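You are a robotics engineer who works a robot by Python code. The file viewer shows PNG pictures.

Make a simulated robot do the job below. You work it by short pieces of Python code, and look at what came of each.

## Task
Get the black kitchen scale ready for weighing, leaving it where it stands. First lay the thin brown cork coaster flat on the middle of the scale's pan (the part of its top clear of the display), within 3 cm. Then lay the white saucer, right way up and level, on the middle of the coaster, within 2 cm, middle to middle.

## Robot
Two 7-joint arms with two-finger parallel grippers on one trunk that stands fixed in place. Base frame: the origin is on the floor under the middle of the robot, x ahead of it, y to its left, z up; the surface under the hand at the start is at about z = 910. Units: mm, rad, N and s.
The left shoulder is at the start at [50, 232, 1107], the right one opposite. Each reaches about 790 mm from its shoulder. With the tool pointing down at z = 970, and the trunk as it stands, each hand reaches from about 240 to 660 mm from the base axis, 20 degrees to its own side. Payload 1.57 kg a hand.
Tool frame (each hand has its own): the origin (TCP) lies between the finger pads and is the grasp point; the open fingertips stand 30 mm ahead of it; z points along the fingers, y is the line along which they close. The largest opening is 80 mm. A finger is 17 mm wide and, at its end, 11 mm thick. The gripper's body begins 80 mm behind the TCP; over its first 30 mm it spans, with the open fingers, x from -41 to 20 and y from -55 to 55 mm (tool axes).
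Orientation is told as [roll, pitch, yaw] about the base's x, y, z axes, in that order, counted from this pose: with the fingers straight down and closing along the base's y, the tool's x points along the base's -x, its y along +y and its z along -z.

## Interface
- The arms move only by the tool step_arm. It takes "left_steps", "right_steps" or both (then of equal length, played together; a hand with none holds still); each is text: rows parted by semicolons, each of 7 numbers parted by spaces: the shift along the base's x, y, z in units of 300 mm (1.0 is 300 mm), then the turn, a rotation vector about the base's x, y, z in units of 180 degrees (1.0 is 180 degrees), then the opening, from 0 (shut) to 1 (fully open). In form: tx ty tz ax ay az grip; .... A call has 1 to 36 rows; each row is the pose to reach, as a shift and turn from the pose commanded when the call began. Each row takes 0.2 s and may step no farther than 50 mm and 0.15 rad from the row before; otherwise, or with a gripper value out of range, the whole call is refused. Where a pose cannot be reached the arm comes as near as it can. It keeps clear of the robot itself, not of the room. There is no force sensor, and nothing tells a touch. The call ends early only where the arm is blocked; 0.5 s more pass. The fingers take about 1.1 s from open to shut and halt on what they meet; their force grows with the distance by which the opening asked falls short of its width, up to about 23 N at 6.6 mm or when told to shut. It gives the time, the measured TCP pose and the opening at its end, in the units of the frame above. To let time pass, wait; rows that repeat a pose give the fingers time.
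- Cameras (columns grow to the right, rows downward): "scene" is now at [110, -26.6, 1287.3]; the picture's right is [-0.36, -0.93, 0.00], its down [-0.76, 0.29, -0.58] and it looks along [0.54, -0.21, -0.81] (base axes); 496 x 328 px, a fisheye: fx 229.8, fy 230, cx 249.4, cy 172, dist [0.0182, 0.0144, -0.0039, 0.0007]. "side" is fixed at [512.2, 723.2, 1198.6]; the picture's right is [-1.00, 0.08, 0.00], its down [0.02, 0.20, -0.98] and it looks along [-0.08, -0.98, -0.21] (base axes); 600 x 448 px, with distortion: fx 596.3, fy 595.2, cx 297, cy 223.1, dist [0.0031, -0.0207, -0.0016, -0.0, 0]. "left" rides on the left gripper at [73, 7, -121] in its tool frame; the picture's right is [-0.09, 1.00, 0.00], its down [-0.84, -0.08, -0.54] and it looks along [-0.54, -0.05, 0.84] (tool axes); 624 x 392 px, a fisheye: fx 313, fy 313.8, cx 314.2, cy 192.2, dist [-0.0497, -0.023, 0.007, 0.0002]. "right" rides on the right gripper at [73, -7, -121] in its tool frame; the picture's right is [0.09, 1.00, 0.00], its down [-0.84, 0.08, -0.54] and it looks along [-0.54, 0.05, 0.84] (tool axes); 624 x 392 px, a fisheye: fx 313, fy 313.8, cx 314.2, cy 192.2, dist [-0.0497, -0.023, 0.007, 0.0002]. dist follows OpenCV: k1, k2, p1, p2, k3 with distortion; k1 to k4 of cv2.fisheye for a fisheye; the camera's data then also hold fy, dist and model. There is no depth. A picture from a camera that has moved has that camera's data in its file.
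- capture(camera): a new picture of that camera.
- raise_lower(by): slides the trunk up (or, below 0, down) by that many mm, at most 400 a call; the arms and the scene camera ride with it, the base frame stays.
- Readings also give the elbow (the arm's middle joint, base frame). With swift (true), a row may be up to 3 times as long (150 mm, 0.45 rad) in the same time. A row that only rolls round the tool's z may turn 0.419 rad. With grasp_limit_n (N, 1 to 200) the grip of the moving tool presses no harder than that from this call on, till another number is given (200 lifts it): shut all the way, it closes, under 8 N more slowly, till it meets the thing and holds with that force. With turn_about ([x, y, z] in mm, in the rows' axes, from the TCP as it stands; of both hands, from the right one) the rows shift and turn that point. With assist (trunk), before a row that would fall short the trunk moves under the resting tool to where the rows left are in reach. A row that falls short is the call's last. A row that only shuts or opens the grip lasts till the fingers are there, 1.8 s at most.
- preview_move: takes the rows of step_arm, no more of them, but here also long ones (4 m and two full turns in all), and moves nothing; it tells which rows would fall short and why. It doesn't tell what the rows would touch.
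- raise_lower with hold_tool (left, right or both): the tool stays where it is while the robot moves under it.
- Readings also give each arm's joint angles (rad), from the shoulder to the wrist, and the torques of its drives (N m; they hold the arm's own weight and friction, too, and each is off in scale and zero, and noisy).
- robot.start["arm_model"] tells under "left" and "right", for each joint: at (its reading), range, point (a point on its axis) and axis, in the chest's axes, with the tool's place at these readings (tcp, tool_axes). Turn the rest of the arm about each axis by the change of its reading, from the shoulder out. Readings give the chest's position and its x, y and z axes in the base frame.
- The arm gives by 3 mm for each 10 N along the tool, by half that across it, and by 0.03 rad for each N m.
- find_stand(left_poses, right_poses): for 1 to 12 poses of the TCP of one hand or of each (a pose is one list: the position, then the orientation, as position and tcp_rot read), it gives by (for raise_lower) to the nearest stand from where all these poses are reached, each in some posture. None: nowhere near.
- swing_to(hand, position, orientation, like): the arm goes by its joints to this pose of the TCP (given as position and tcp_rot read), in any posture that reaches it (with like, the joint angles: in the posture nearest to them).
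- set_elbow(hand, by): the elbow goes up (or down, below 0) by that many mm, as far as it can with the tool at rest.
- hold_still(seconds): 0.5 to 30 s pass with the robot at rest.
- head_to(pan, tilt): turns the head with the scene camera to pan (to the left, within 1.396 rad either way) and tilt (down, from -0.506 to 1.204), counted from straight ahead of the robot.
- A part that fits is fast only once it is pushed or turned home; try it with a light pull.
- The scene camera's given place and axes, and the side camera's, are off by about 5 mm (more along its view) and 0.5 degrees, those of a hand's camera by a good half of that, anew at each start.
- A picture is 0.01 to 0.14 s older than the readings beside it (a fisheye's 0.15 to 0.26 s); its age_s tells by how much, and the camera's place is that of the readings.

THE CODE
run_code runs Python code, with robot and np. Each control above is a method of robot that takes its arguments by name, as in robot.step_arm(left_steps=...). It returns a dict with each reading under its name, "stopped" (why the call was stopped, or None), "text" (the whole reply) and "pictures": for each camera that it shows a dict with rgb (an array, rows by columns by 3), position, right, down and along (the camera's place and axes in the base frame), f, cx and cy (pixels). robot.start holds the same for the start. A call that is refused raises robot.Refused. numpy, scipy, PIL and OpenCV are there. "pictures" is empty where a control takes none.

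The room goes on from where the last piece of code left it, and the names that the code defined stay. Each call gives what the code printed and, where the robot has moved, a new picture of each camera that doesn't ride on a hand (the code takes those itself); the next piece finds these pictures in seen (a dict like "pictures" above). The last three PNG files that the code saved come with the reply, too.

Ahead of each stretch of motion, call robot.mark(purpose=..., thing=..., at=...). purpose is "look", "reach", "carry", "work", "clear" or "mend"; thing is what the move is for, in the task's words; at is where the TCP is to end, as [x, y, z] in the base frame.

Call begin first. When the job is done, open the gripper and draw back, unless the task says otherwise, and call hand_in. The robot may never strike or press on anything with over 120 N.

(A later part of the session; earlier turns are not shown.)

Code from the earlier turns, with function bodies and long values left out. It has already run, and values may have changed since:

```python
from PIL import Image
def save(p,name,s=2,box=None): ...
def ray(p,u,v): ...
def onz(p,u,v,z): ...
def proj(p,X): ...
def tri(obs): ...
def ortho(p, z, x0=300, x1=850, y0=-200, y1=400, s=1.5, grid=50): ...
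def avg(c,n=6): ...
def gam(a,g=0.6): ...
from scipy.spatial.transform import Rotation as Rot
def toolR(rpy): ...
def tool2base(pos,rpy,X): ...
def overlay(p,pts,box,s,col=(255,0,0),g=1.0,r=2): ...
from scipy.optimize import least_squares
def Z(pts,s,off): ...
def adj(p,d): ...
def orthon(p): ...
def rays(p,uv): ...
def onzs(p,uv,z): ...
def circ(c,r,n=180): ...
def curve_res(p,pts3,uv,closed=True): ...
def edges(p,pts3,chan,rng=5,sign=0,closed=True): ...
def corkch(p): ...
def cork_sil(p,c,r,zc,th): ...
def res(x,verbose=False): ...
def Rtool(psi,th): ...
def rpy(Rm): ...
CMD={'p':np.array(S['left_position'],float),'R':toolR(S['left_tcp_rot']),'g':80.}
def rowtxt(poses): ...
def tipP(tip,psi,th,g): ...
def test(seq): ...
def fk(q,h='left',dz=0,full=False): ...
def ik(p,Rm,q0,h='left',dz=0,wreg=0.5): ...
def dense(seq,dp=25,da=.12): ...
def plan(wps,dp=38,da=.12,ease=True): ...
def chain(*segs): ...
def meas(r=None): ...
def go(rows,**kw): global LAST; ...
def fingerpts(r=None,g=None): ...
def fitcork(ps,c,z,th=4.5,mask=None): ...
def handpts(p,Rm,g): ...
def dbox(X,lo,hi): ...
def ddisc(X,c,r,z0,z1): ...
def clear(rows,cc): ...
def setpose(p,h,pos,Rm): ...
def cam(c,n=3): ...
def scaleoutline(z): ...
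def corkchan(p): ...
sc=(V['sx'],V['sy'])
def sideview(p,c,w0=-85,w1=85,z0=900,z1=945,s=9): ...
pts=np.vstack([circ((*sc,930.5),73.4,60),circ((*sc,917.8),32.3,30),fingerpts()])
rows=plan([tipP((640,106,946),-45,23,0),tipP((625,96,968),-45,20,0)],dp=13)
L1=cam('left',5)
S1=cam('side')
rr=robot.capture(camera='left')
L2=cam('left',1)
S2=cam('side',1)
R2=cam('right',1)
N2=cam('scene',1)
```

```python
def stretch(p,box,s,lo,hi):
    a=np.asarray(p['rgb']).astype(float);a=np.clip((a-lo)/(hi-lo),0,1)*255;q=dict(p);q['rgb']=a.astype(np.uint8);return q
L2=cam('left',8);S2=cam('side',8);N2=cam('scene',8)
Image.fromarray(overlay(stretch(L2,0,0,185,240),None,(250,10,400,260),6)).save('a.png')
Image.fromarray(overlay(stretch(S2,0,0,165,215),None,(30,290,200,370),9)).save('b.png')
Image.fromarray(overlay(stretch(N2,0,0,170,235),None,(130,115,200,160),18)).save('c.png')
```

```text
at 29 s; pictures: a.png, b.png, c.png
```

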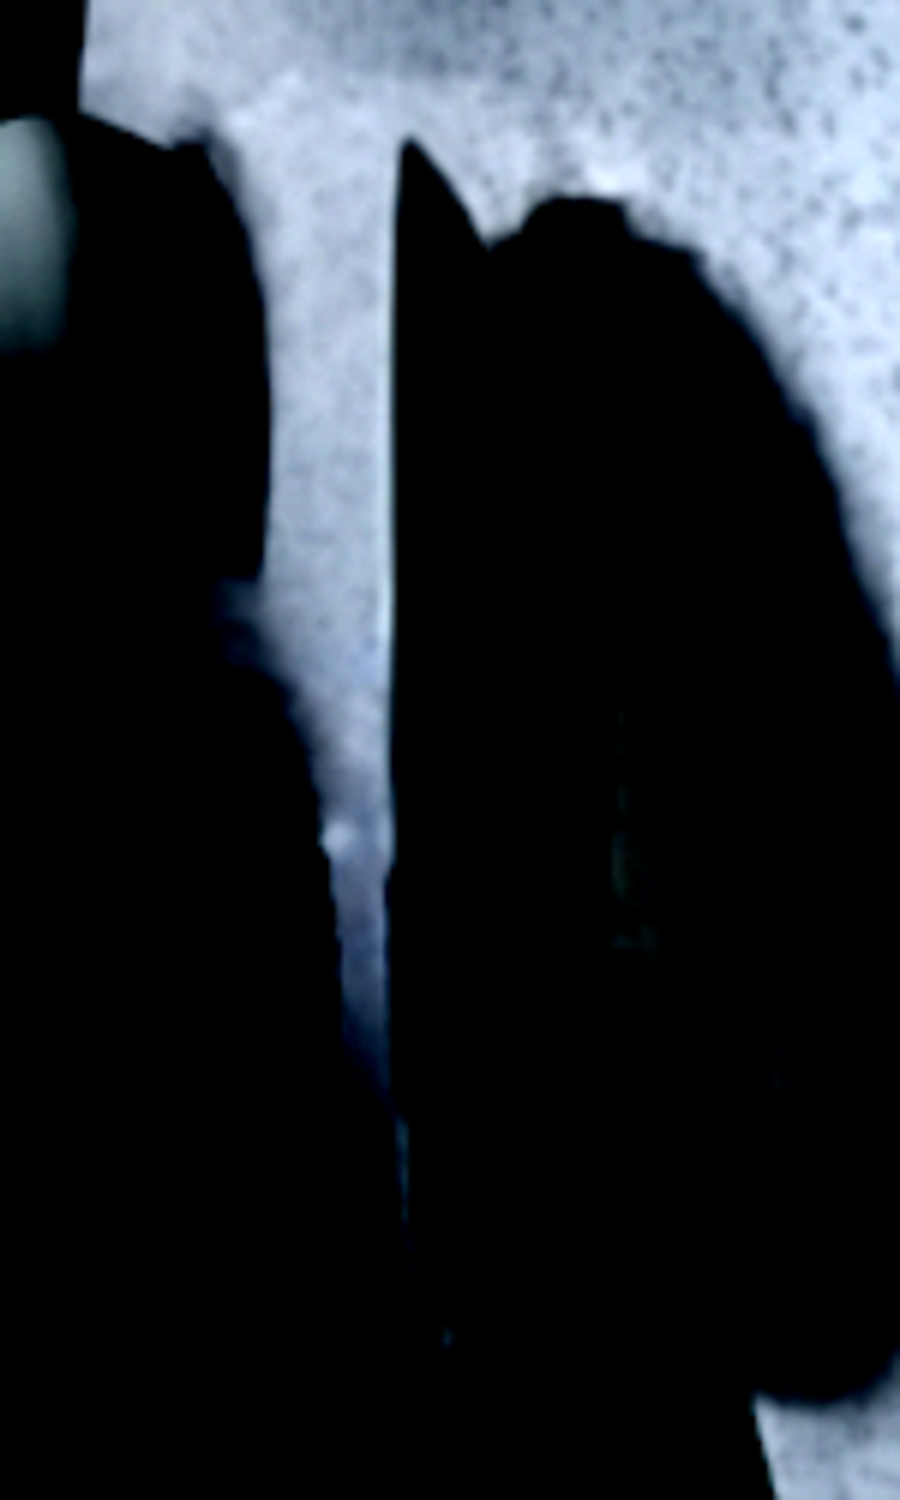

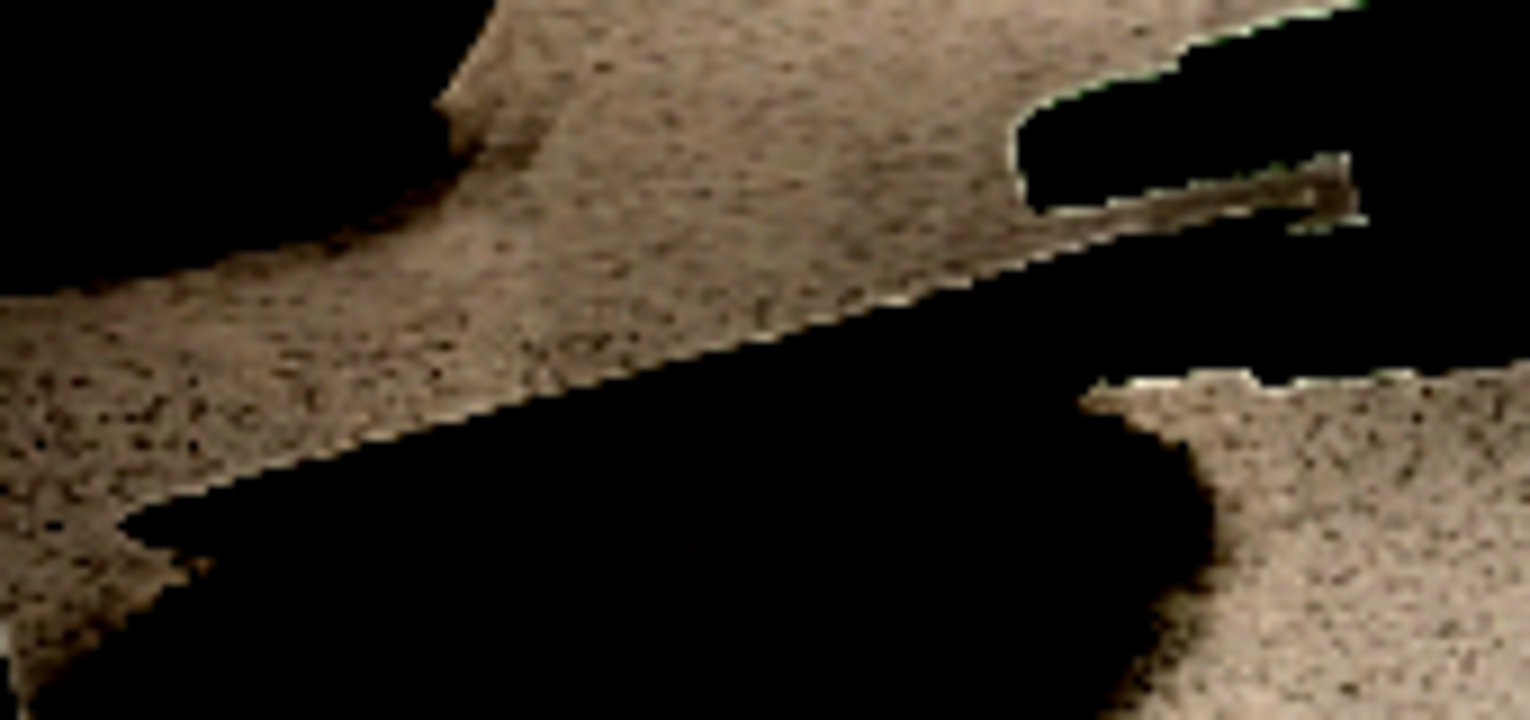

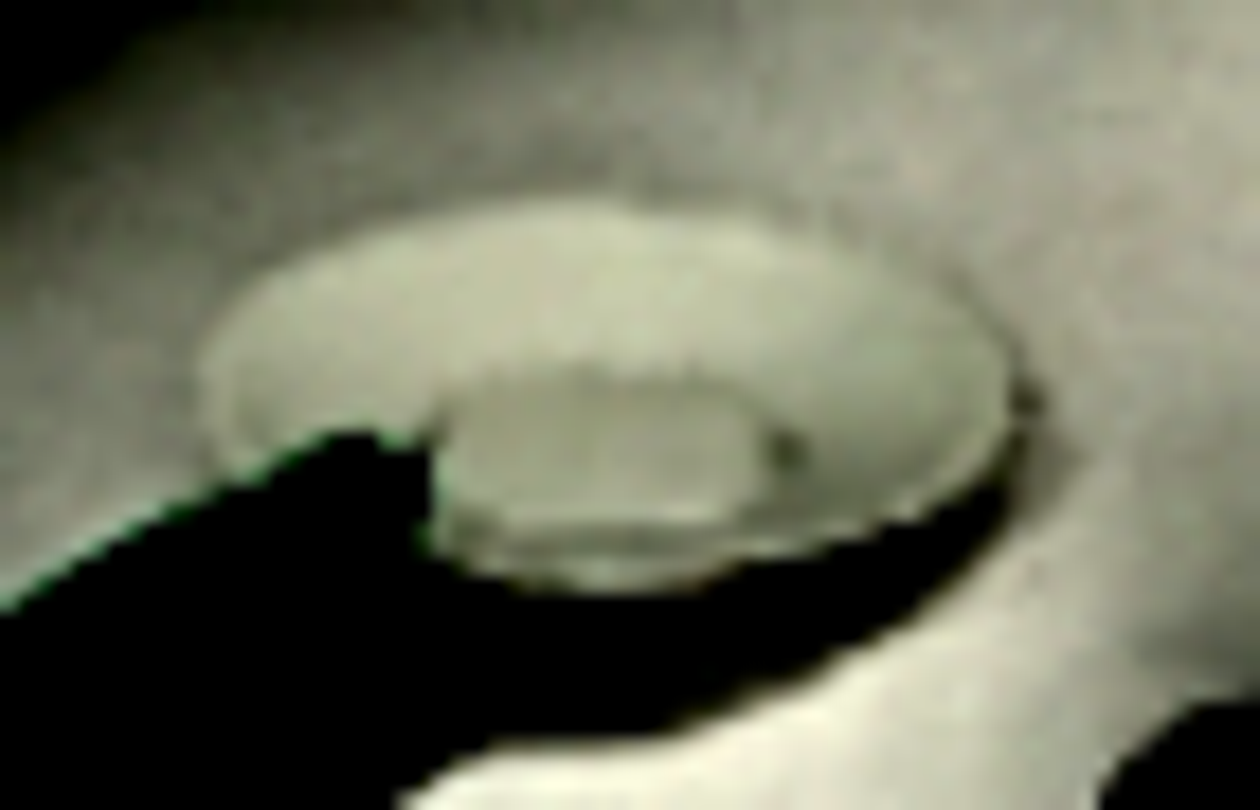

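```python
robot.mark(purpose='mend',thing='white saucer',at=[605,116,978])
r=robot.hold_still(seconds=0.5);print(r['text']);LAST=r
L2=cam('left',3);S2=cam('side',3)
Image.fromarray(overlay(L2,fingerpts(),(220,0,440,260),5,g=1.0)).save('a.png')
Image.fromarray(overlay(S2,fingerpts(),(30,280,230,400),7,g=.9)).save('b.png')
```

```text
clock: 29.2
left_position: [605.0, 116.2, 978.0]
left_tcp_rot: [-1.22, -0.002, 0.785]
left_finger_gap: 1.9
left_joint angles: [1.176, 0.738, -1.689, 1.41, 0.785, 0.077, 2.093]
left_joint torques: [13.4, 0.29, 6.23, 1.76, 0.06, 1.16, -0.16]
left_elbow: [263.6, 417.3, 1167.4]
right_position: [427.6, -205.3, 1300.3]
right_tcp_rot: [0.0, 0.0, 0.001]
right_finger_gap: 80.0
right_joint angles: [2.093, 0.672, -1.48, 1.494, -1.164, 2.0, -2.21]
right_joint torques: [10.9, -0.81, 5.95, -1.1, 0.21, 0.1, -0.09]
right_elbow: [260.6, -402.4, 1384.5]
trunk travel left (down, up): [-430.0, 13.0]
chest position: [-0.4, -0.7, 1261.0]
chest axes: [[1.0, 0.0, -0.0002], [0.0, 1.0, 0.0], [0.0002, 0.0, 1.0]]
head pan, tilt: [-0.365, 0.948]
at 29 s; pictures: scene, side, a.png, b.png
```

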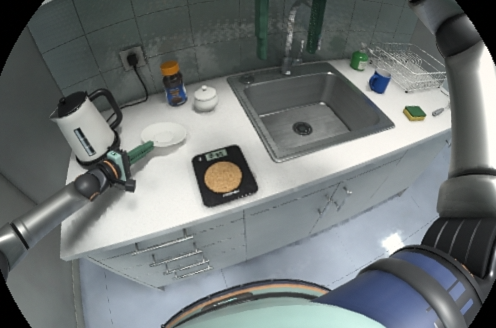

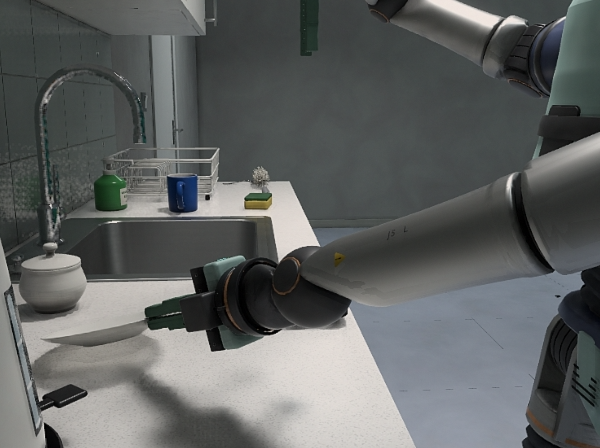

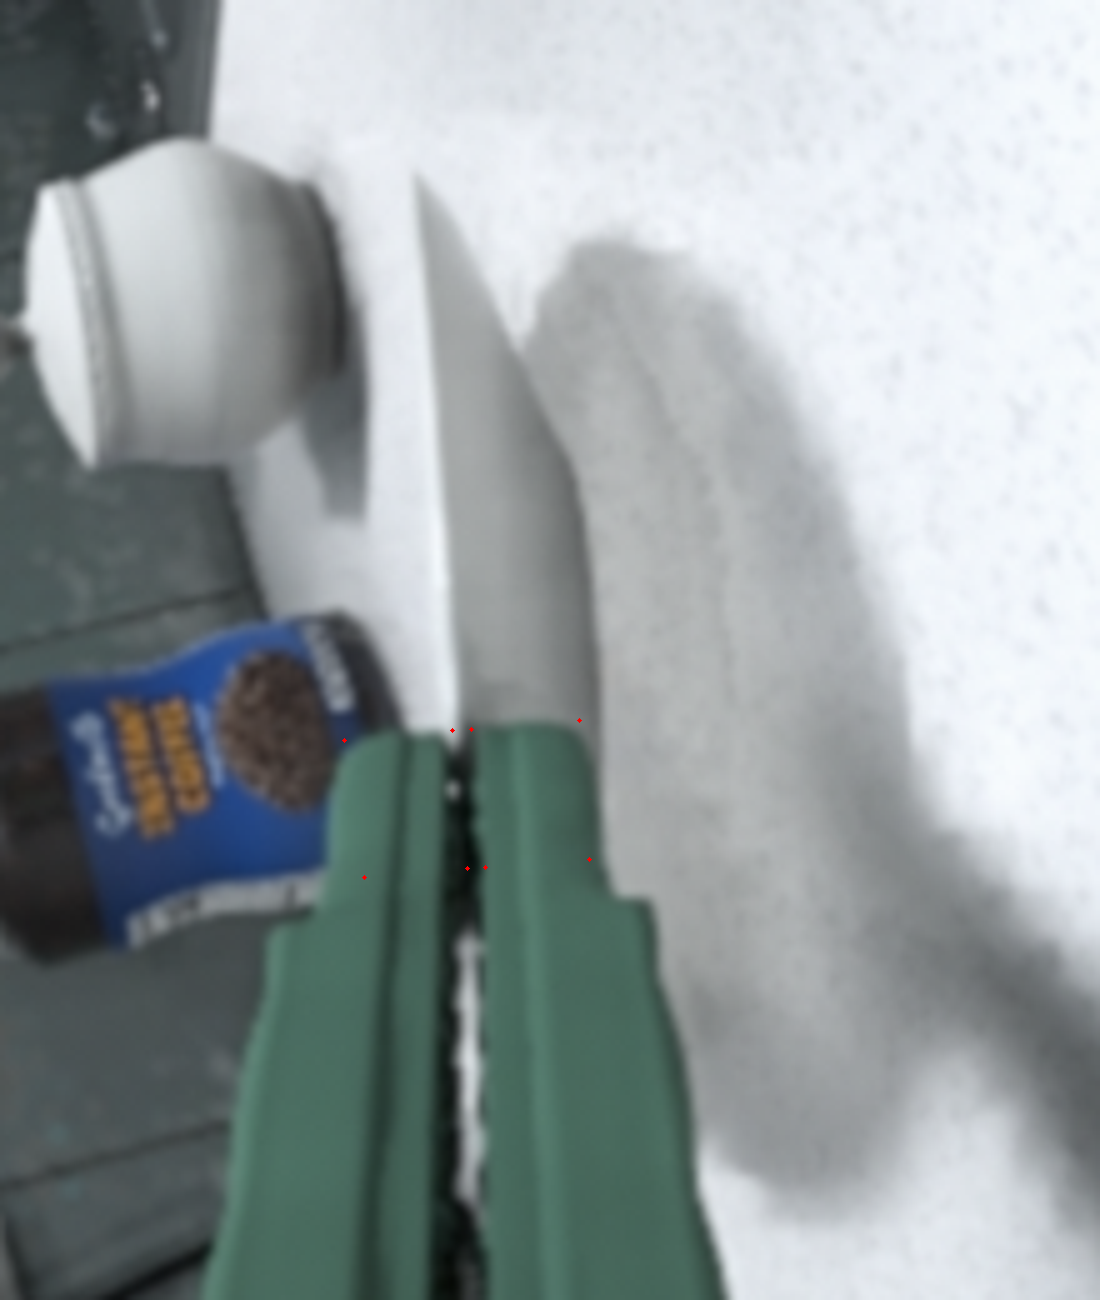

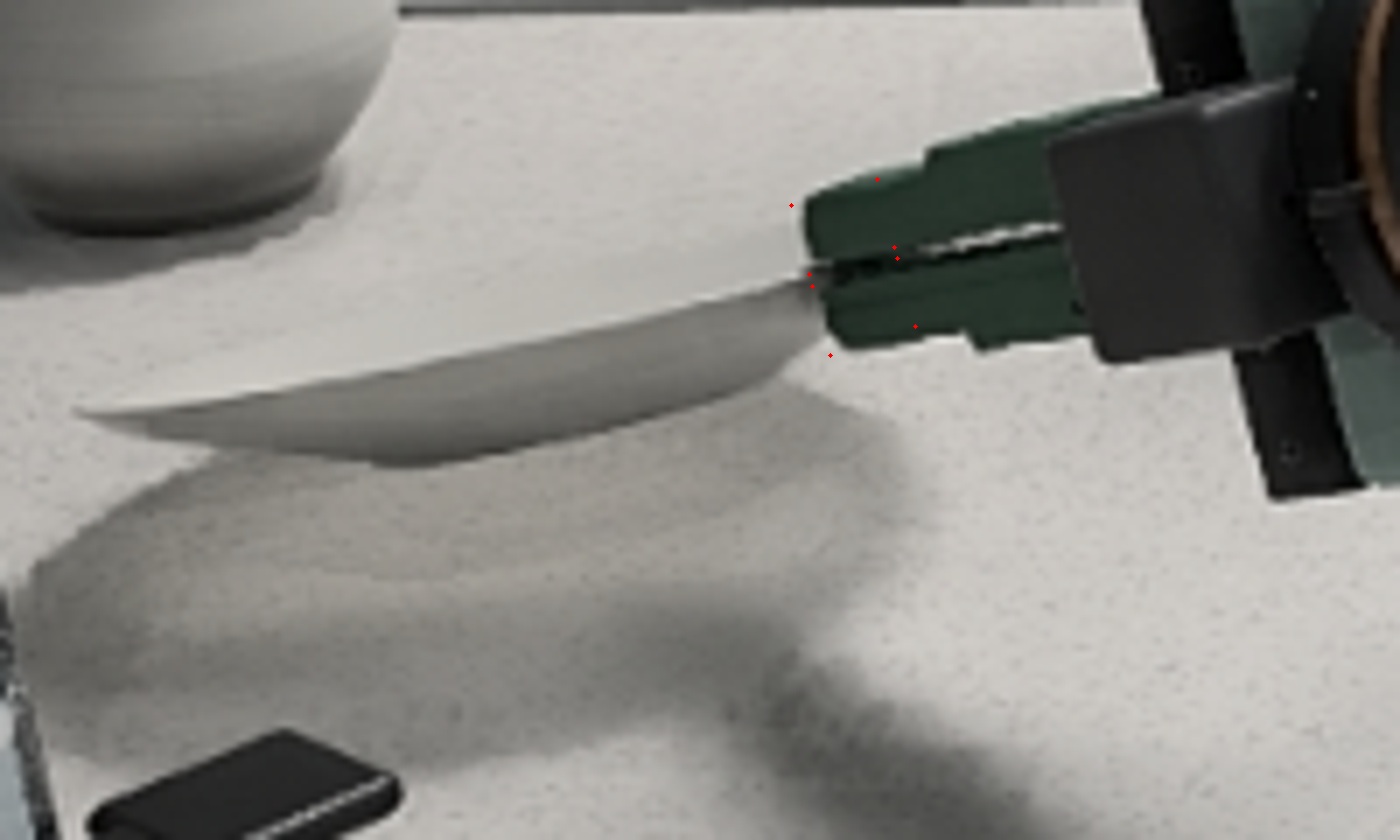

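```python
Ltr,Str,Ntr=L1,S1,N2
L3=cam('left',6);S3=cam('side',6);N3=cam('scene',6);R3=cam('right',6)
Image.fromarray(overlay(stretch(N3,0,0,150,240),None,(130,115,200,160),18)).save('c.png')
Image.fromarray(overlay(stretch(S3,0,0,110,220),None,(30,290,200,370),9)).save('b.png')
Image.fromarray(overlay(stretch(L3,0,0,120,245),None,(250,10,400,260),6)).save('a.png')
```

```text
at 29 s; pictures: c.png, b.png, a.png
```

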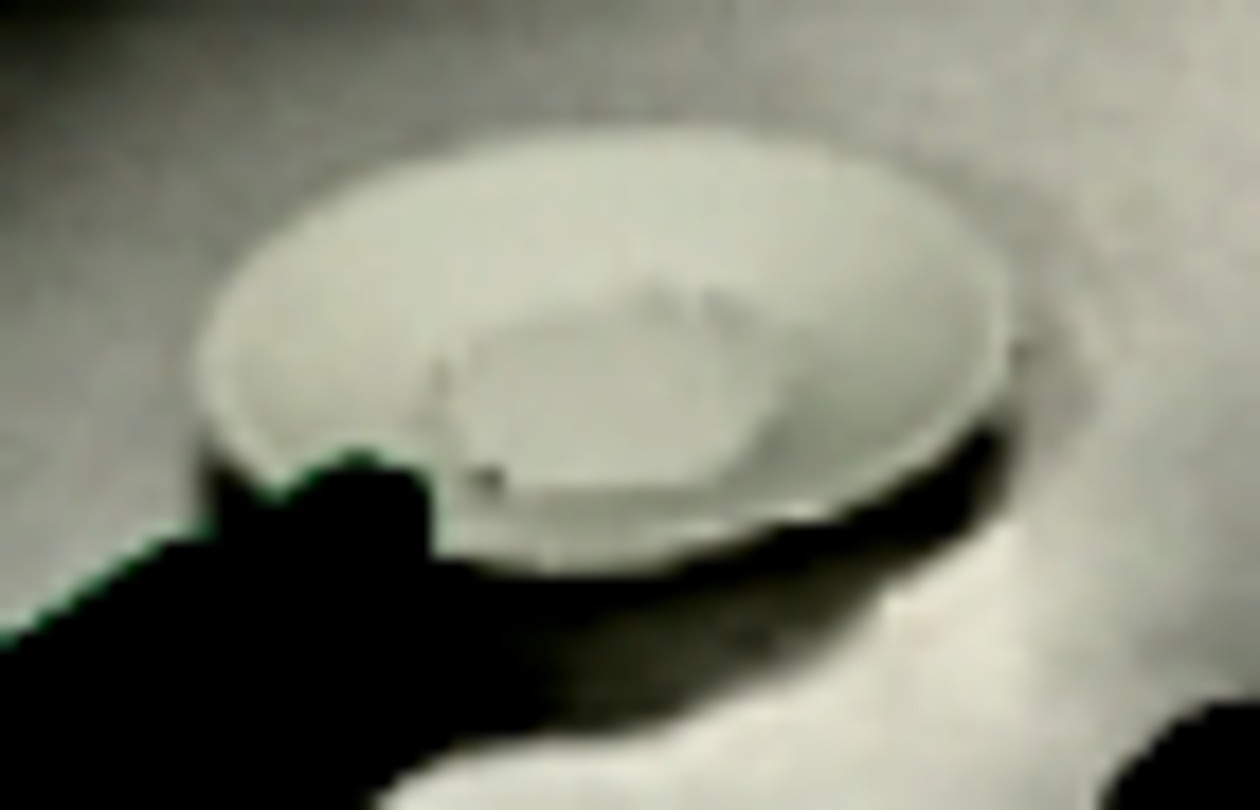

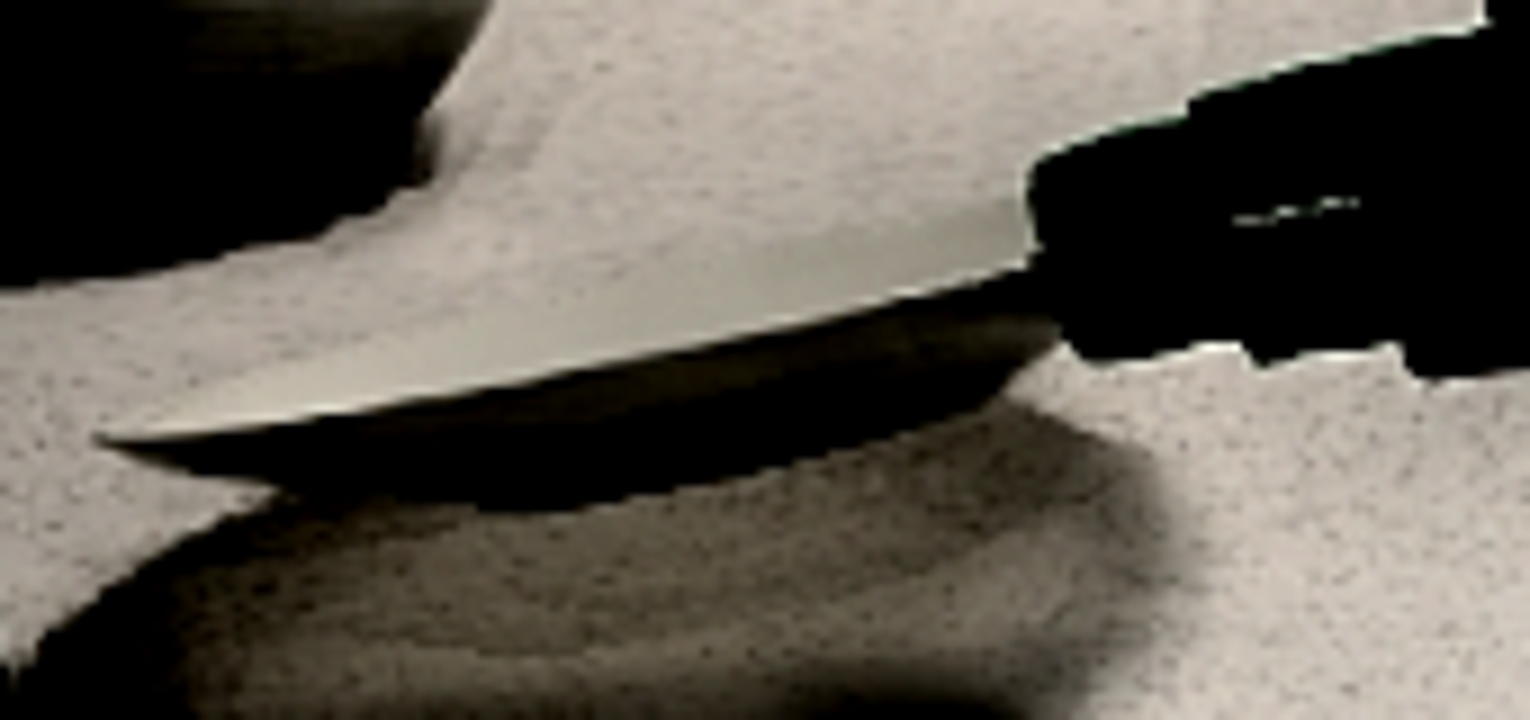

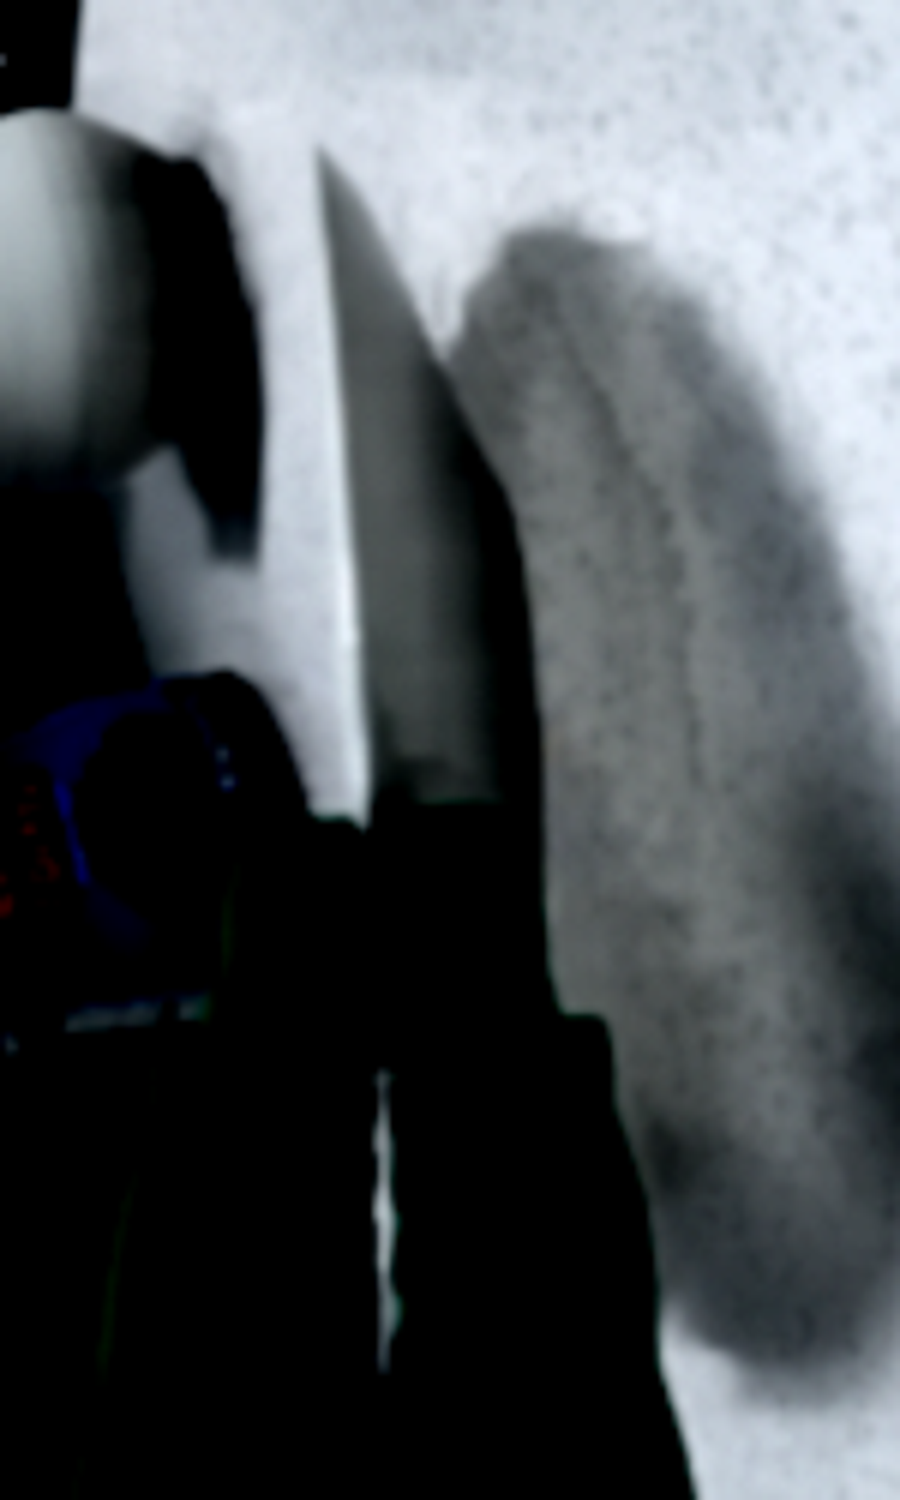

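```python
def circ3(x,r=73.4,dz=0,n=180):
    Rm=Rot.from_rotvec([x[3],x[4],0]).as_matrix();return np.array(x[:3])+circ((0,0,dz),r,n)@Rm.T
def fitsau(obs,x0,pts=[]):
    def f(x):
        r=[np.abs(curve_res(p,circ3(x),uv)) for p,uv in obs]
        for p,uv in pts: r.append(np.array([np.linalg.norm(proj(p,circ3(x,n=720))-u,axis=1).min() for u in uv]))
        return np.concatenate(r)
    s=least_squares(f,x0,x_scale=[1,1,1,.01,.01],loss='soft_l1',f_scale=.5);x=s.x
    pos,Rm=meas();rim=(circ3(x,n=720)-pos)@Rm;i=np.argmin(np.abs(rim[:,0])+1000*(rim[:,2]>60))
    low=np.vstack([circ3(x,35,-19.5),circ3(x,73,-2.5),circ3(x,55,-10.5)])[:,2].min()
    print('centre',x[:3].round(1),'tilt',np.degrees(np.hypot(x[3],x[4])).round(1),'toward',np.degrees(np.arctan2(-x[3],x[4])).round(0),'rms',np.sqrt(np.mean(s.fun**2)).round(2),'rim in tool',rim[i].round(1),'centre in tool',((x[:3]-pos)@Rm).round(1),'lowest',low.round(1))
    return x
now=[(N3,Z([(198,380),(240,280),(350,190),(500,140),(650,125),(800,140),(930,200),(1005,300),(990,400),(880,490),(740,548),(590,575),(470,558),(240,470)],18,(130,115))),
(S3,Z([(300,418),(500,385),(700,342),(900,293),(1020,263),(300,360),(500,305),(750,243),(950,205)],9,(30,290))),
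(L3,Z([(330,300),(345,500),(365,750)],6,(250,10)))]
xn=fitsau(now,[672,52,948,.2,.2],[(S3,Z([(90,436)],9,(30,290))),(L3,Z([(317,140)],6,(250,10)))])
tr=[(Ntr,Z([(198,380),(260,290),(400,220),(580,195),(780,215),(930,280),(1012,380),(960,480),(800,555),(600,592),(470,570),(220,470)],18,(130,115))),
(Str,Z([(300,462),(600,378),(900,300),(1100,240)],9,(30,290))),(Ltr,Z([(392,300),(388,600),(390,850)],6,(250,10)))]
xt=fitsau(tr,[672,52,940,.28,.28],[(Str,Z([(118,525)],9,(30,290))),(Ltr,Z([(405,135)],6,(250,10)))])
Image.fromarray(overlay(S3,np.vstack([circ3(xn,n=60),circ3(xn,35,-19.5,40)]),(30,290,200,370),9)).save('b.png')
```

```text
centre [680.5  58.3 949.1] tilt 17.3 toward -54.0 rms 0.39 rim in tool [ 0.2 -0.9 26.3] centre in tool [-12.4  -5.2  98.5] lowest 920.0
centre [677.4  61.6 942.4] tilt 22.3 toward -52.0 rms 0.64 rim in tool [ 0.2  0.6 24.3] centre in tool [-12.5   2.6  96.5] lowest 911.1
at 29 s; pictures: b.png
```

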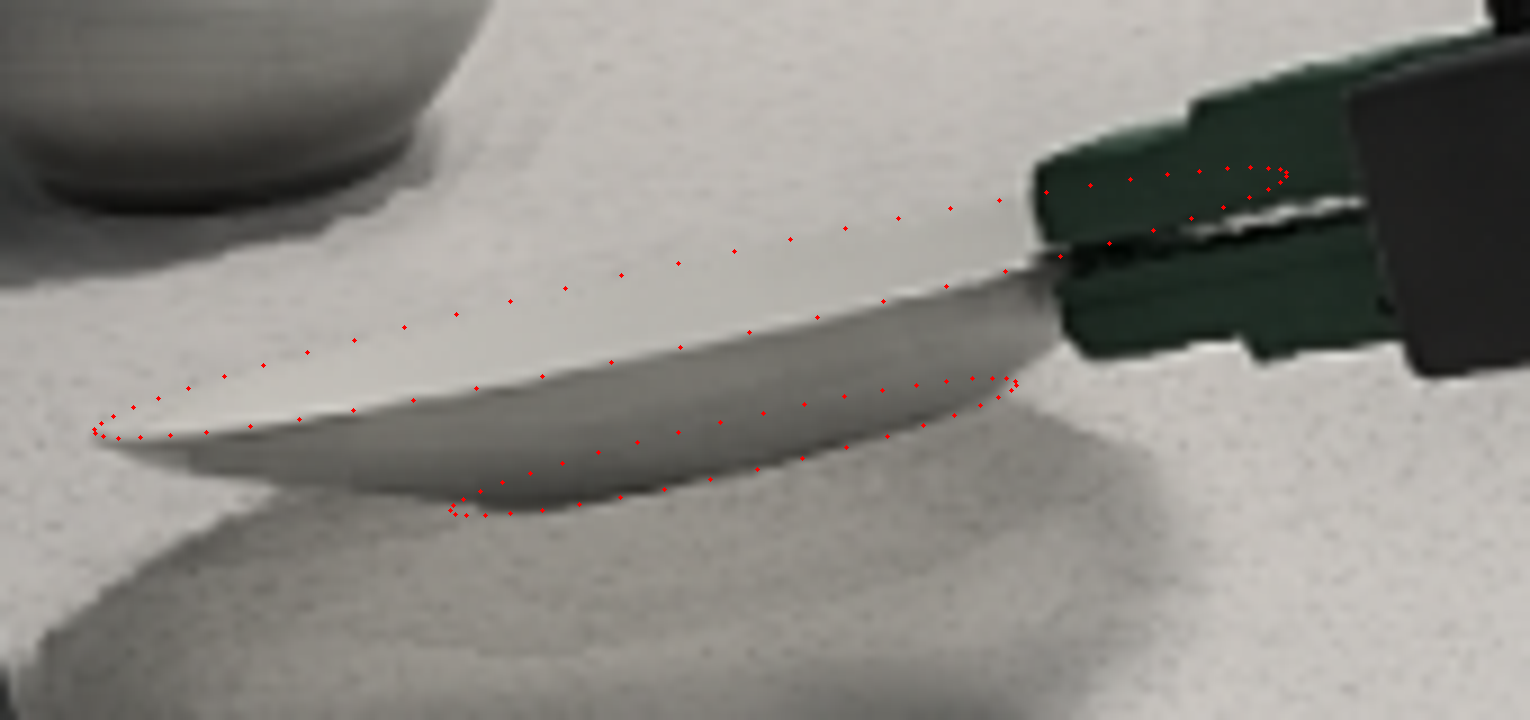

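```python
print([r_[2] for r_ in rows])
robot.mark(purpose='mend',thing='white saucer',at=[605,116,940])
r=robot.raise_lower(by=-38);print(r['text']);LAST=r
CMD['p']=CMD['p']+np.array([0,0,-38.])
L3=cam('left',4);S3=cam('side',4);N3=cam('scene',4)
Image.fromarray(overlay(L3,fingerpts(),(220,0,440,260),5,g=1.0)).save('a.png')
Image.fromarray(overlay(S3,fingerpts(),(30,290,230,410),7,g=.9)).save('b.png')
```

```text
[np.float64(0.0), np.float64(0.0), np.float64(0.0), np.float64(0.0), np.float64(0.0)]
clock: 30.2
left_position: [606.8, 116.1, 940.6]
left_tcp_rot: [-1.226, -0.002, 0.786]
left_finger_gap: 0.6
left_joint angles: [1.159, 0.737, -1.669, 1.403, 0.702, 0.082, 2.164]
left_joint torques: [11.85, 0.32, 5.97, 1.46, 0.01, 0.65, -0.25]
left_elbow: [262.6, 415.2, 1130.0]
right_position: [427.3, -205.0, 1262.5]
right_tcp_rot: [0.0, 0.0, 0.001]
right_finger_gap: 80.0
right_joint angles: [2.086, 0.674, -1.477, 1.499, -1.169, 1.998, -2.208]
right_joint torques: [10.78, -0.37, 5.53, -0.82, 0.12, -0.06, -0.07]
right_elbow: [262.4, -400.7, 1349.0]
trunk travel left (down, up): [-392.0, 51.0]
chest position: [-0.0, -1.4, 1226.4]
chest axes: [[1.0, 0.0, 0.0001], [0.0, 1.0, 0.0], [-0.0001, 0.0, 1.0]]
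head pan, tilt: [-0.365, 0.948]
at 30 s; pictures: scene, side, a.png, b.png
```

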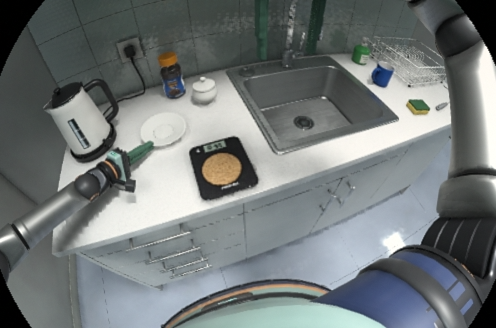

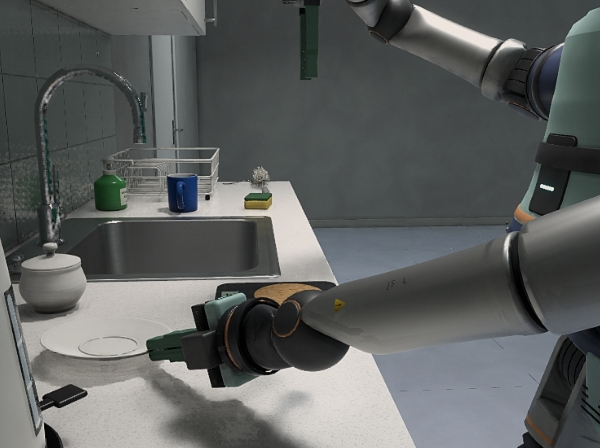

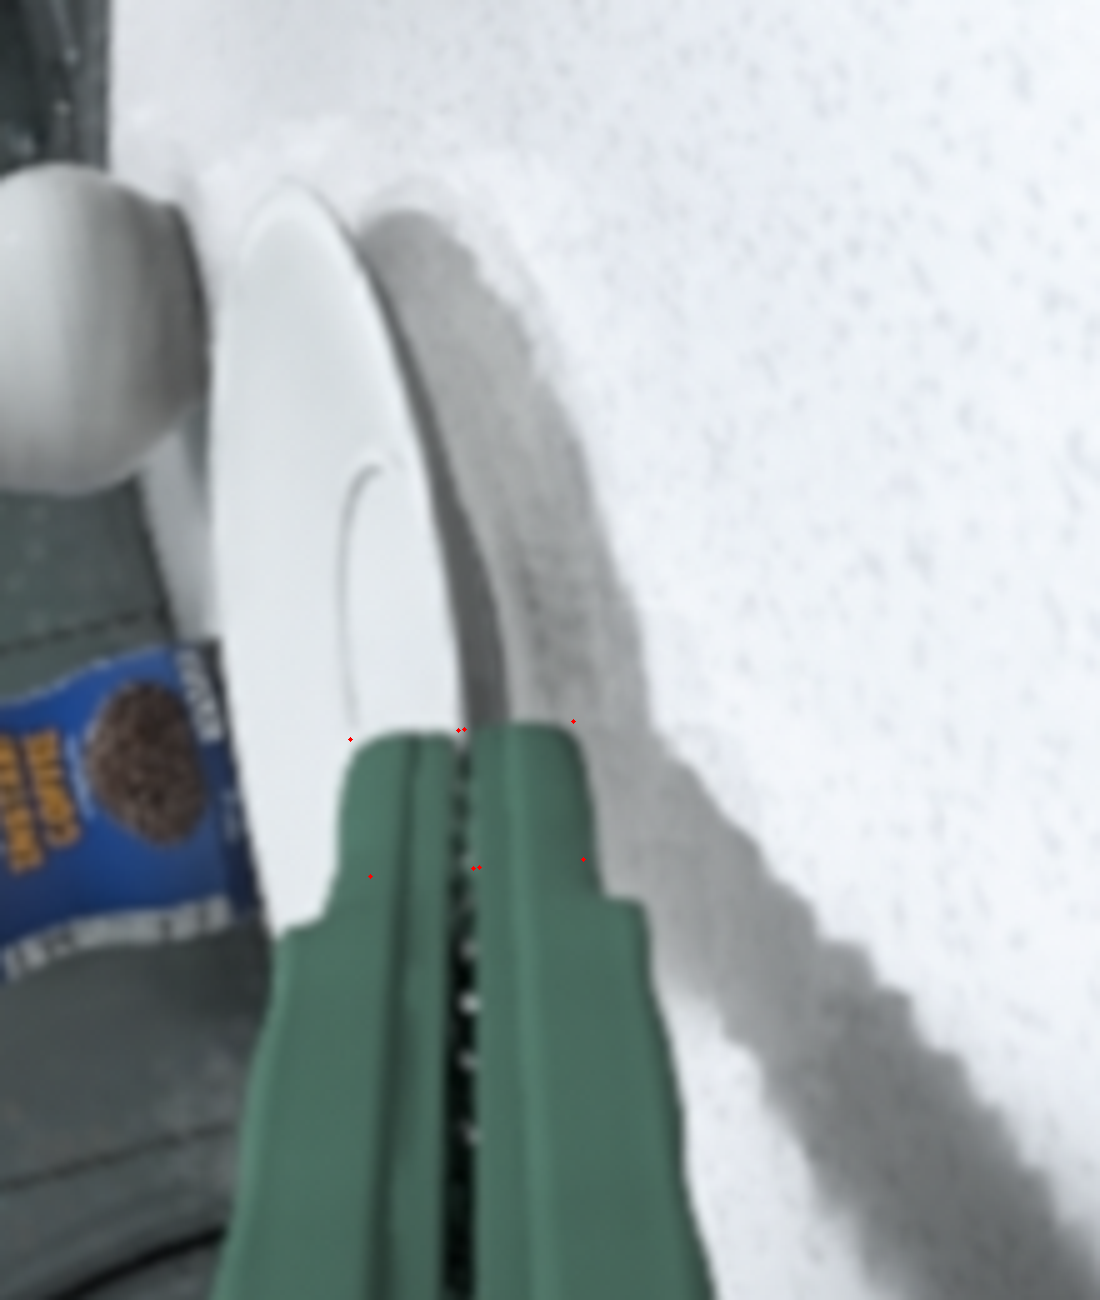

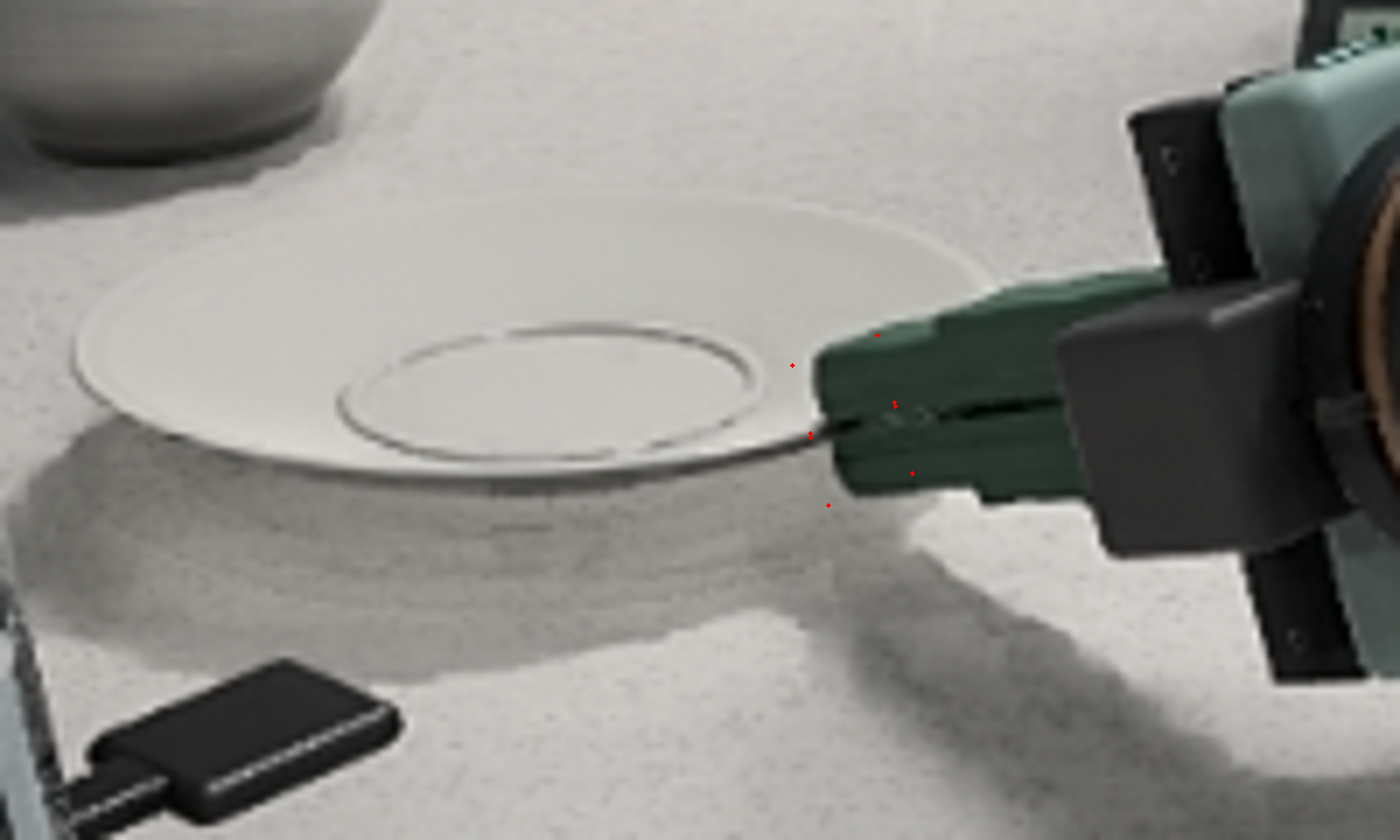

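```python
go([(CMD['p'],CMD['R'],14),(CMD['p'],CMD['R'],14)])
L3=cam('left',4);S3=cam('side',4);N3=cam('scene',4)
Image.fromarray(overlay(L3,fingerpts(),(220,0,440,260),5,g=1.3)).save('a.png')
Image.fromarray(overlay(S3,fingerpts(),(30,290,230,410),7,g=1.2)).save('b.png')
```

```text
rows 2 stopped None t 31.0 tcp [606.9 116.  940.7] err [1.8 0.1 0.4] roterr [-0.001 -0.004 -0.001] tip [626.8  96.  930.5] gap 14.6
  q [1.159, 0.737, -1.669, 1.403, 0.702, 0.082, 2.162] tq [11.18, 0.94, 5.3, 1.11, 0.03, 0.73, -0.17] elbow [262.6, 415.2, 1130.0] chest [0.1, -1.4, 1226.4]
at 31 s; pictures: scene, side, a.png, b.png
```

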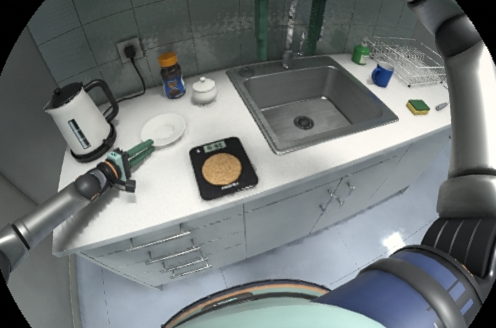

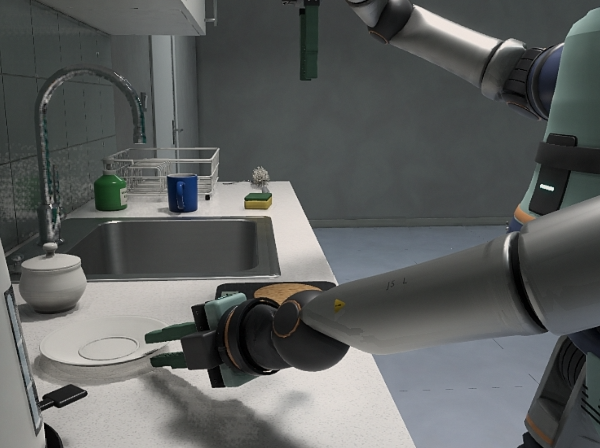

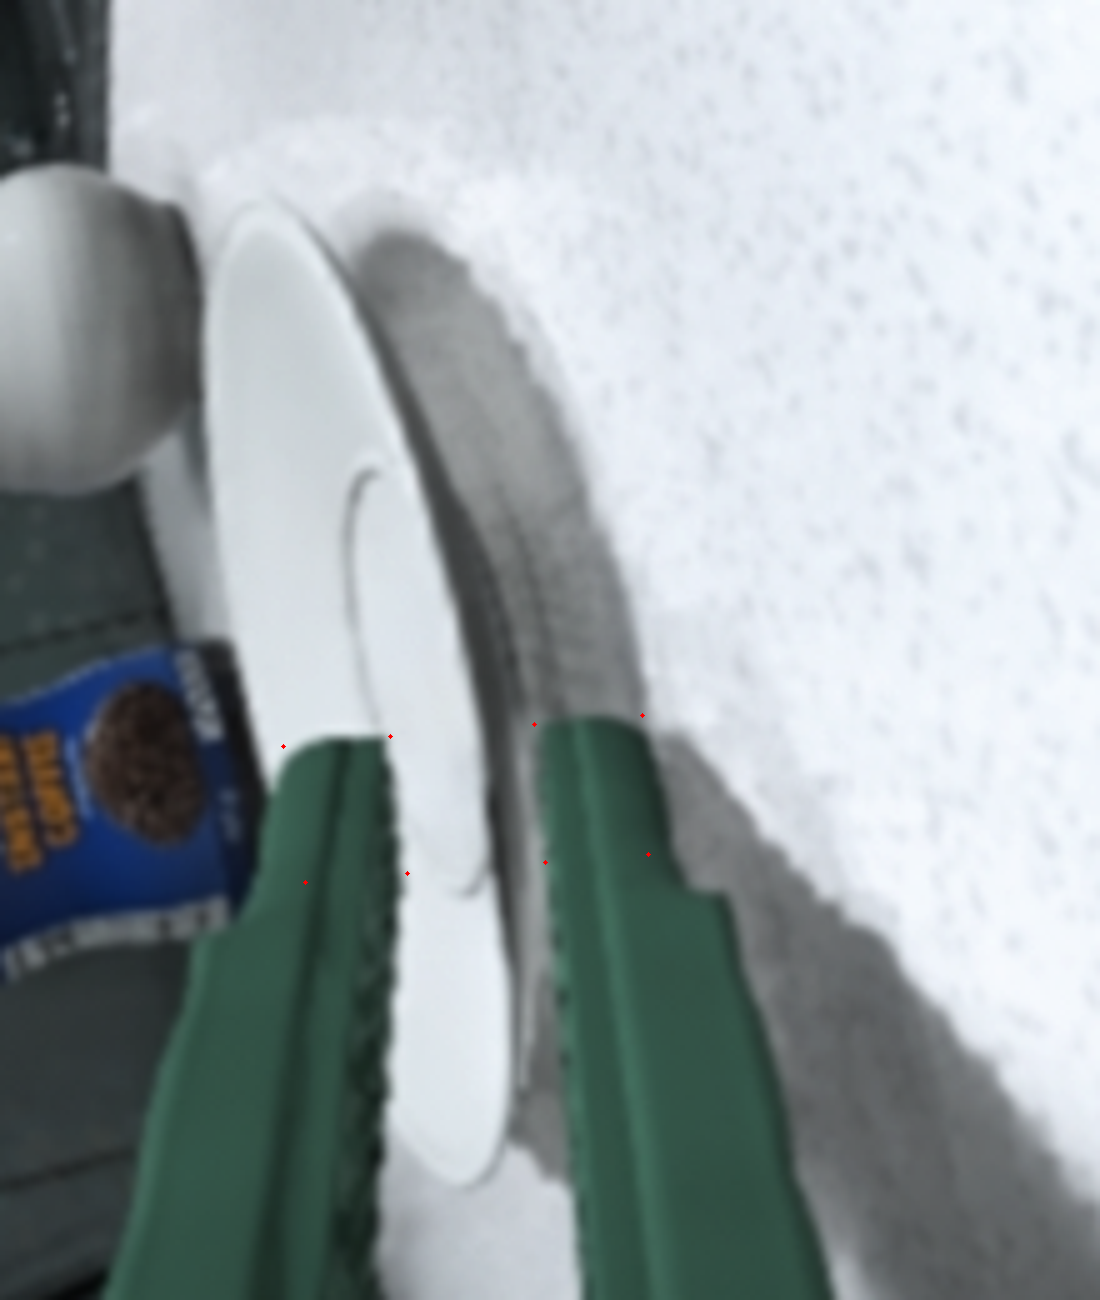

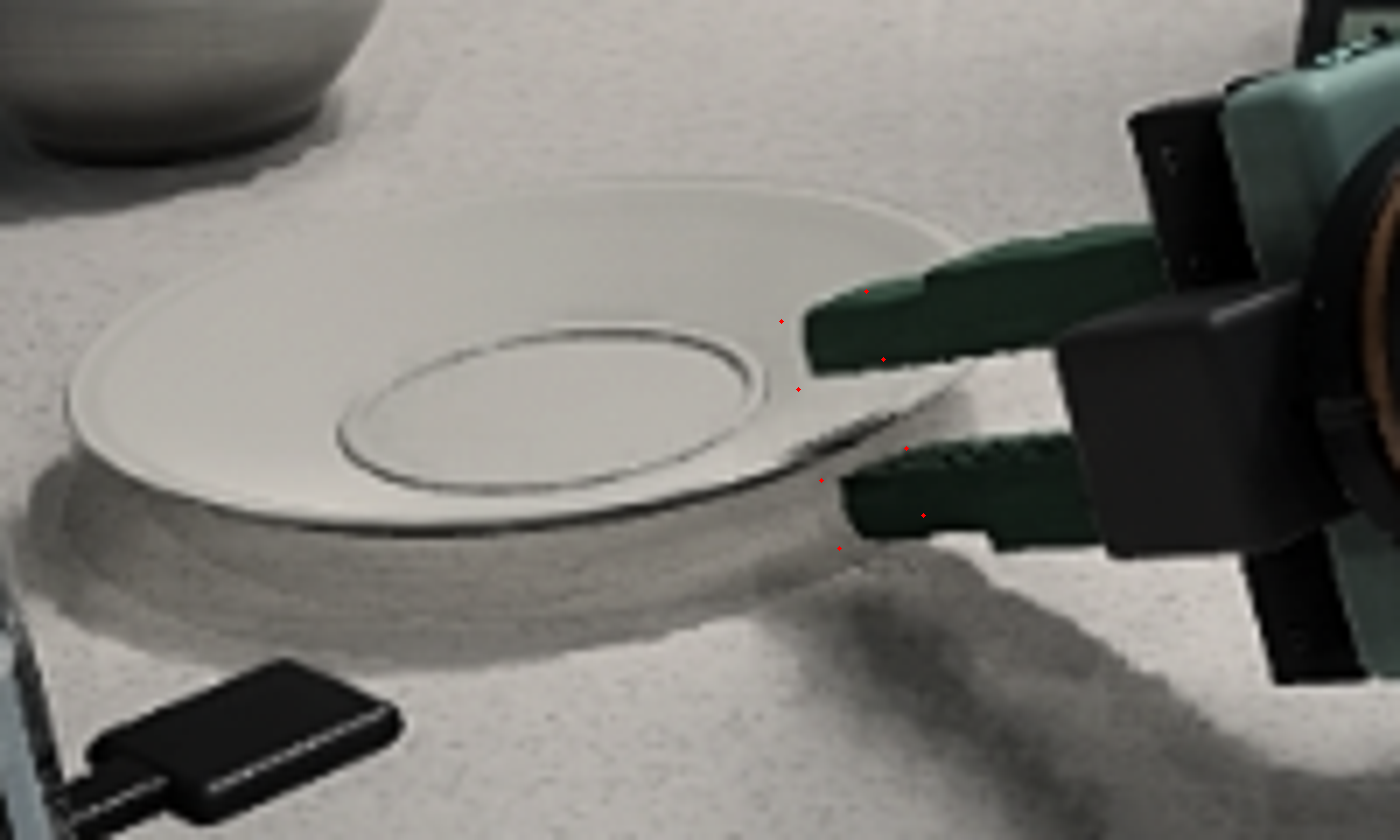

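```python
obs=[(S3,Z([(68,405),(100,458),(200,505),(330,526),(450,529),(600,514),(750,478),(930,225),(820,188),(650,176),(450,195),(250,250),(120,325)],7,(30,290))),
(L3,Z([(258,203),(222,245),(205,350),(215,530),(250,720),(400,1135),(465,1187),(505,1130),(508,980),(478,730),(435,520),(375,350),(310,235)],5,(220,0)))]
x=fitsau(obs,[678,57,930.5,0,0])
sc2=x[:2].copy()
print('earlier grip: centre to tip',np.array(sc)-np.array([643,107.6]))
Image.fromarray(overlay(L3,circ3(x,n=60),(220,0,440,260),5,g=1.3)).save('a.png')
```

```text
centre [682.8  57.5 930.3] tilt 0.6 toward -172.0 rms 0.71 rim in tool [-0.2  2.6 25. ] centre in tool [-12.4 -22.4  92.9] lowest 910.4
earlier grip: centre to tip [ 35.32058955 -36.87523682]
at 31 s; pictures: a.png
```

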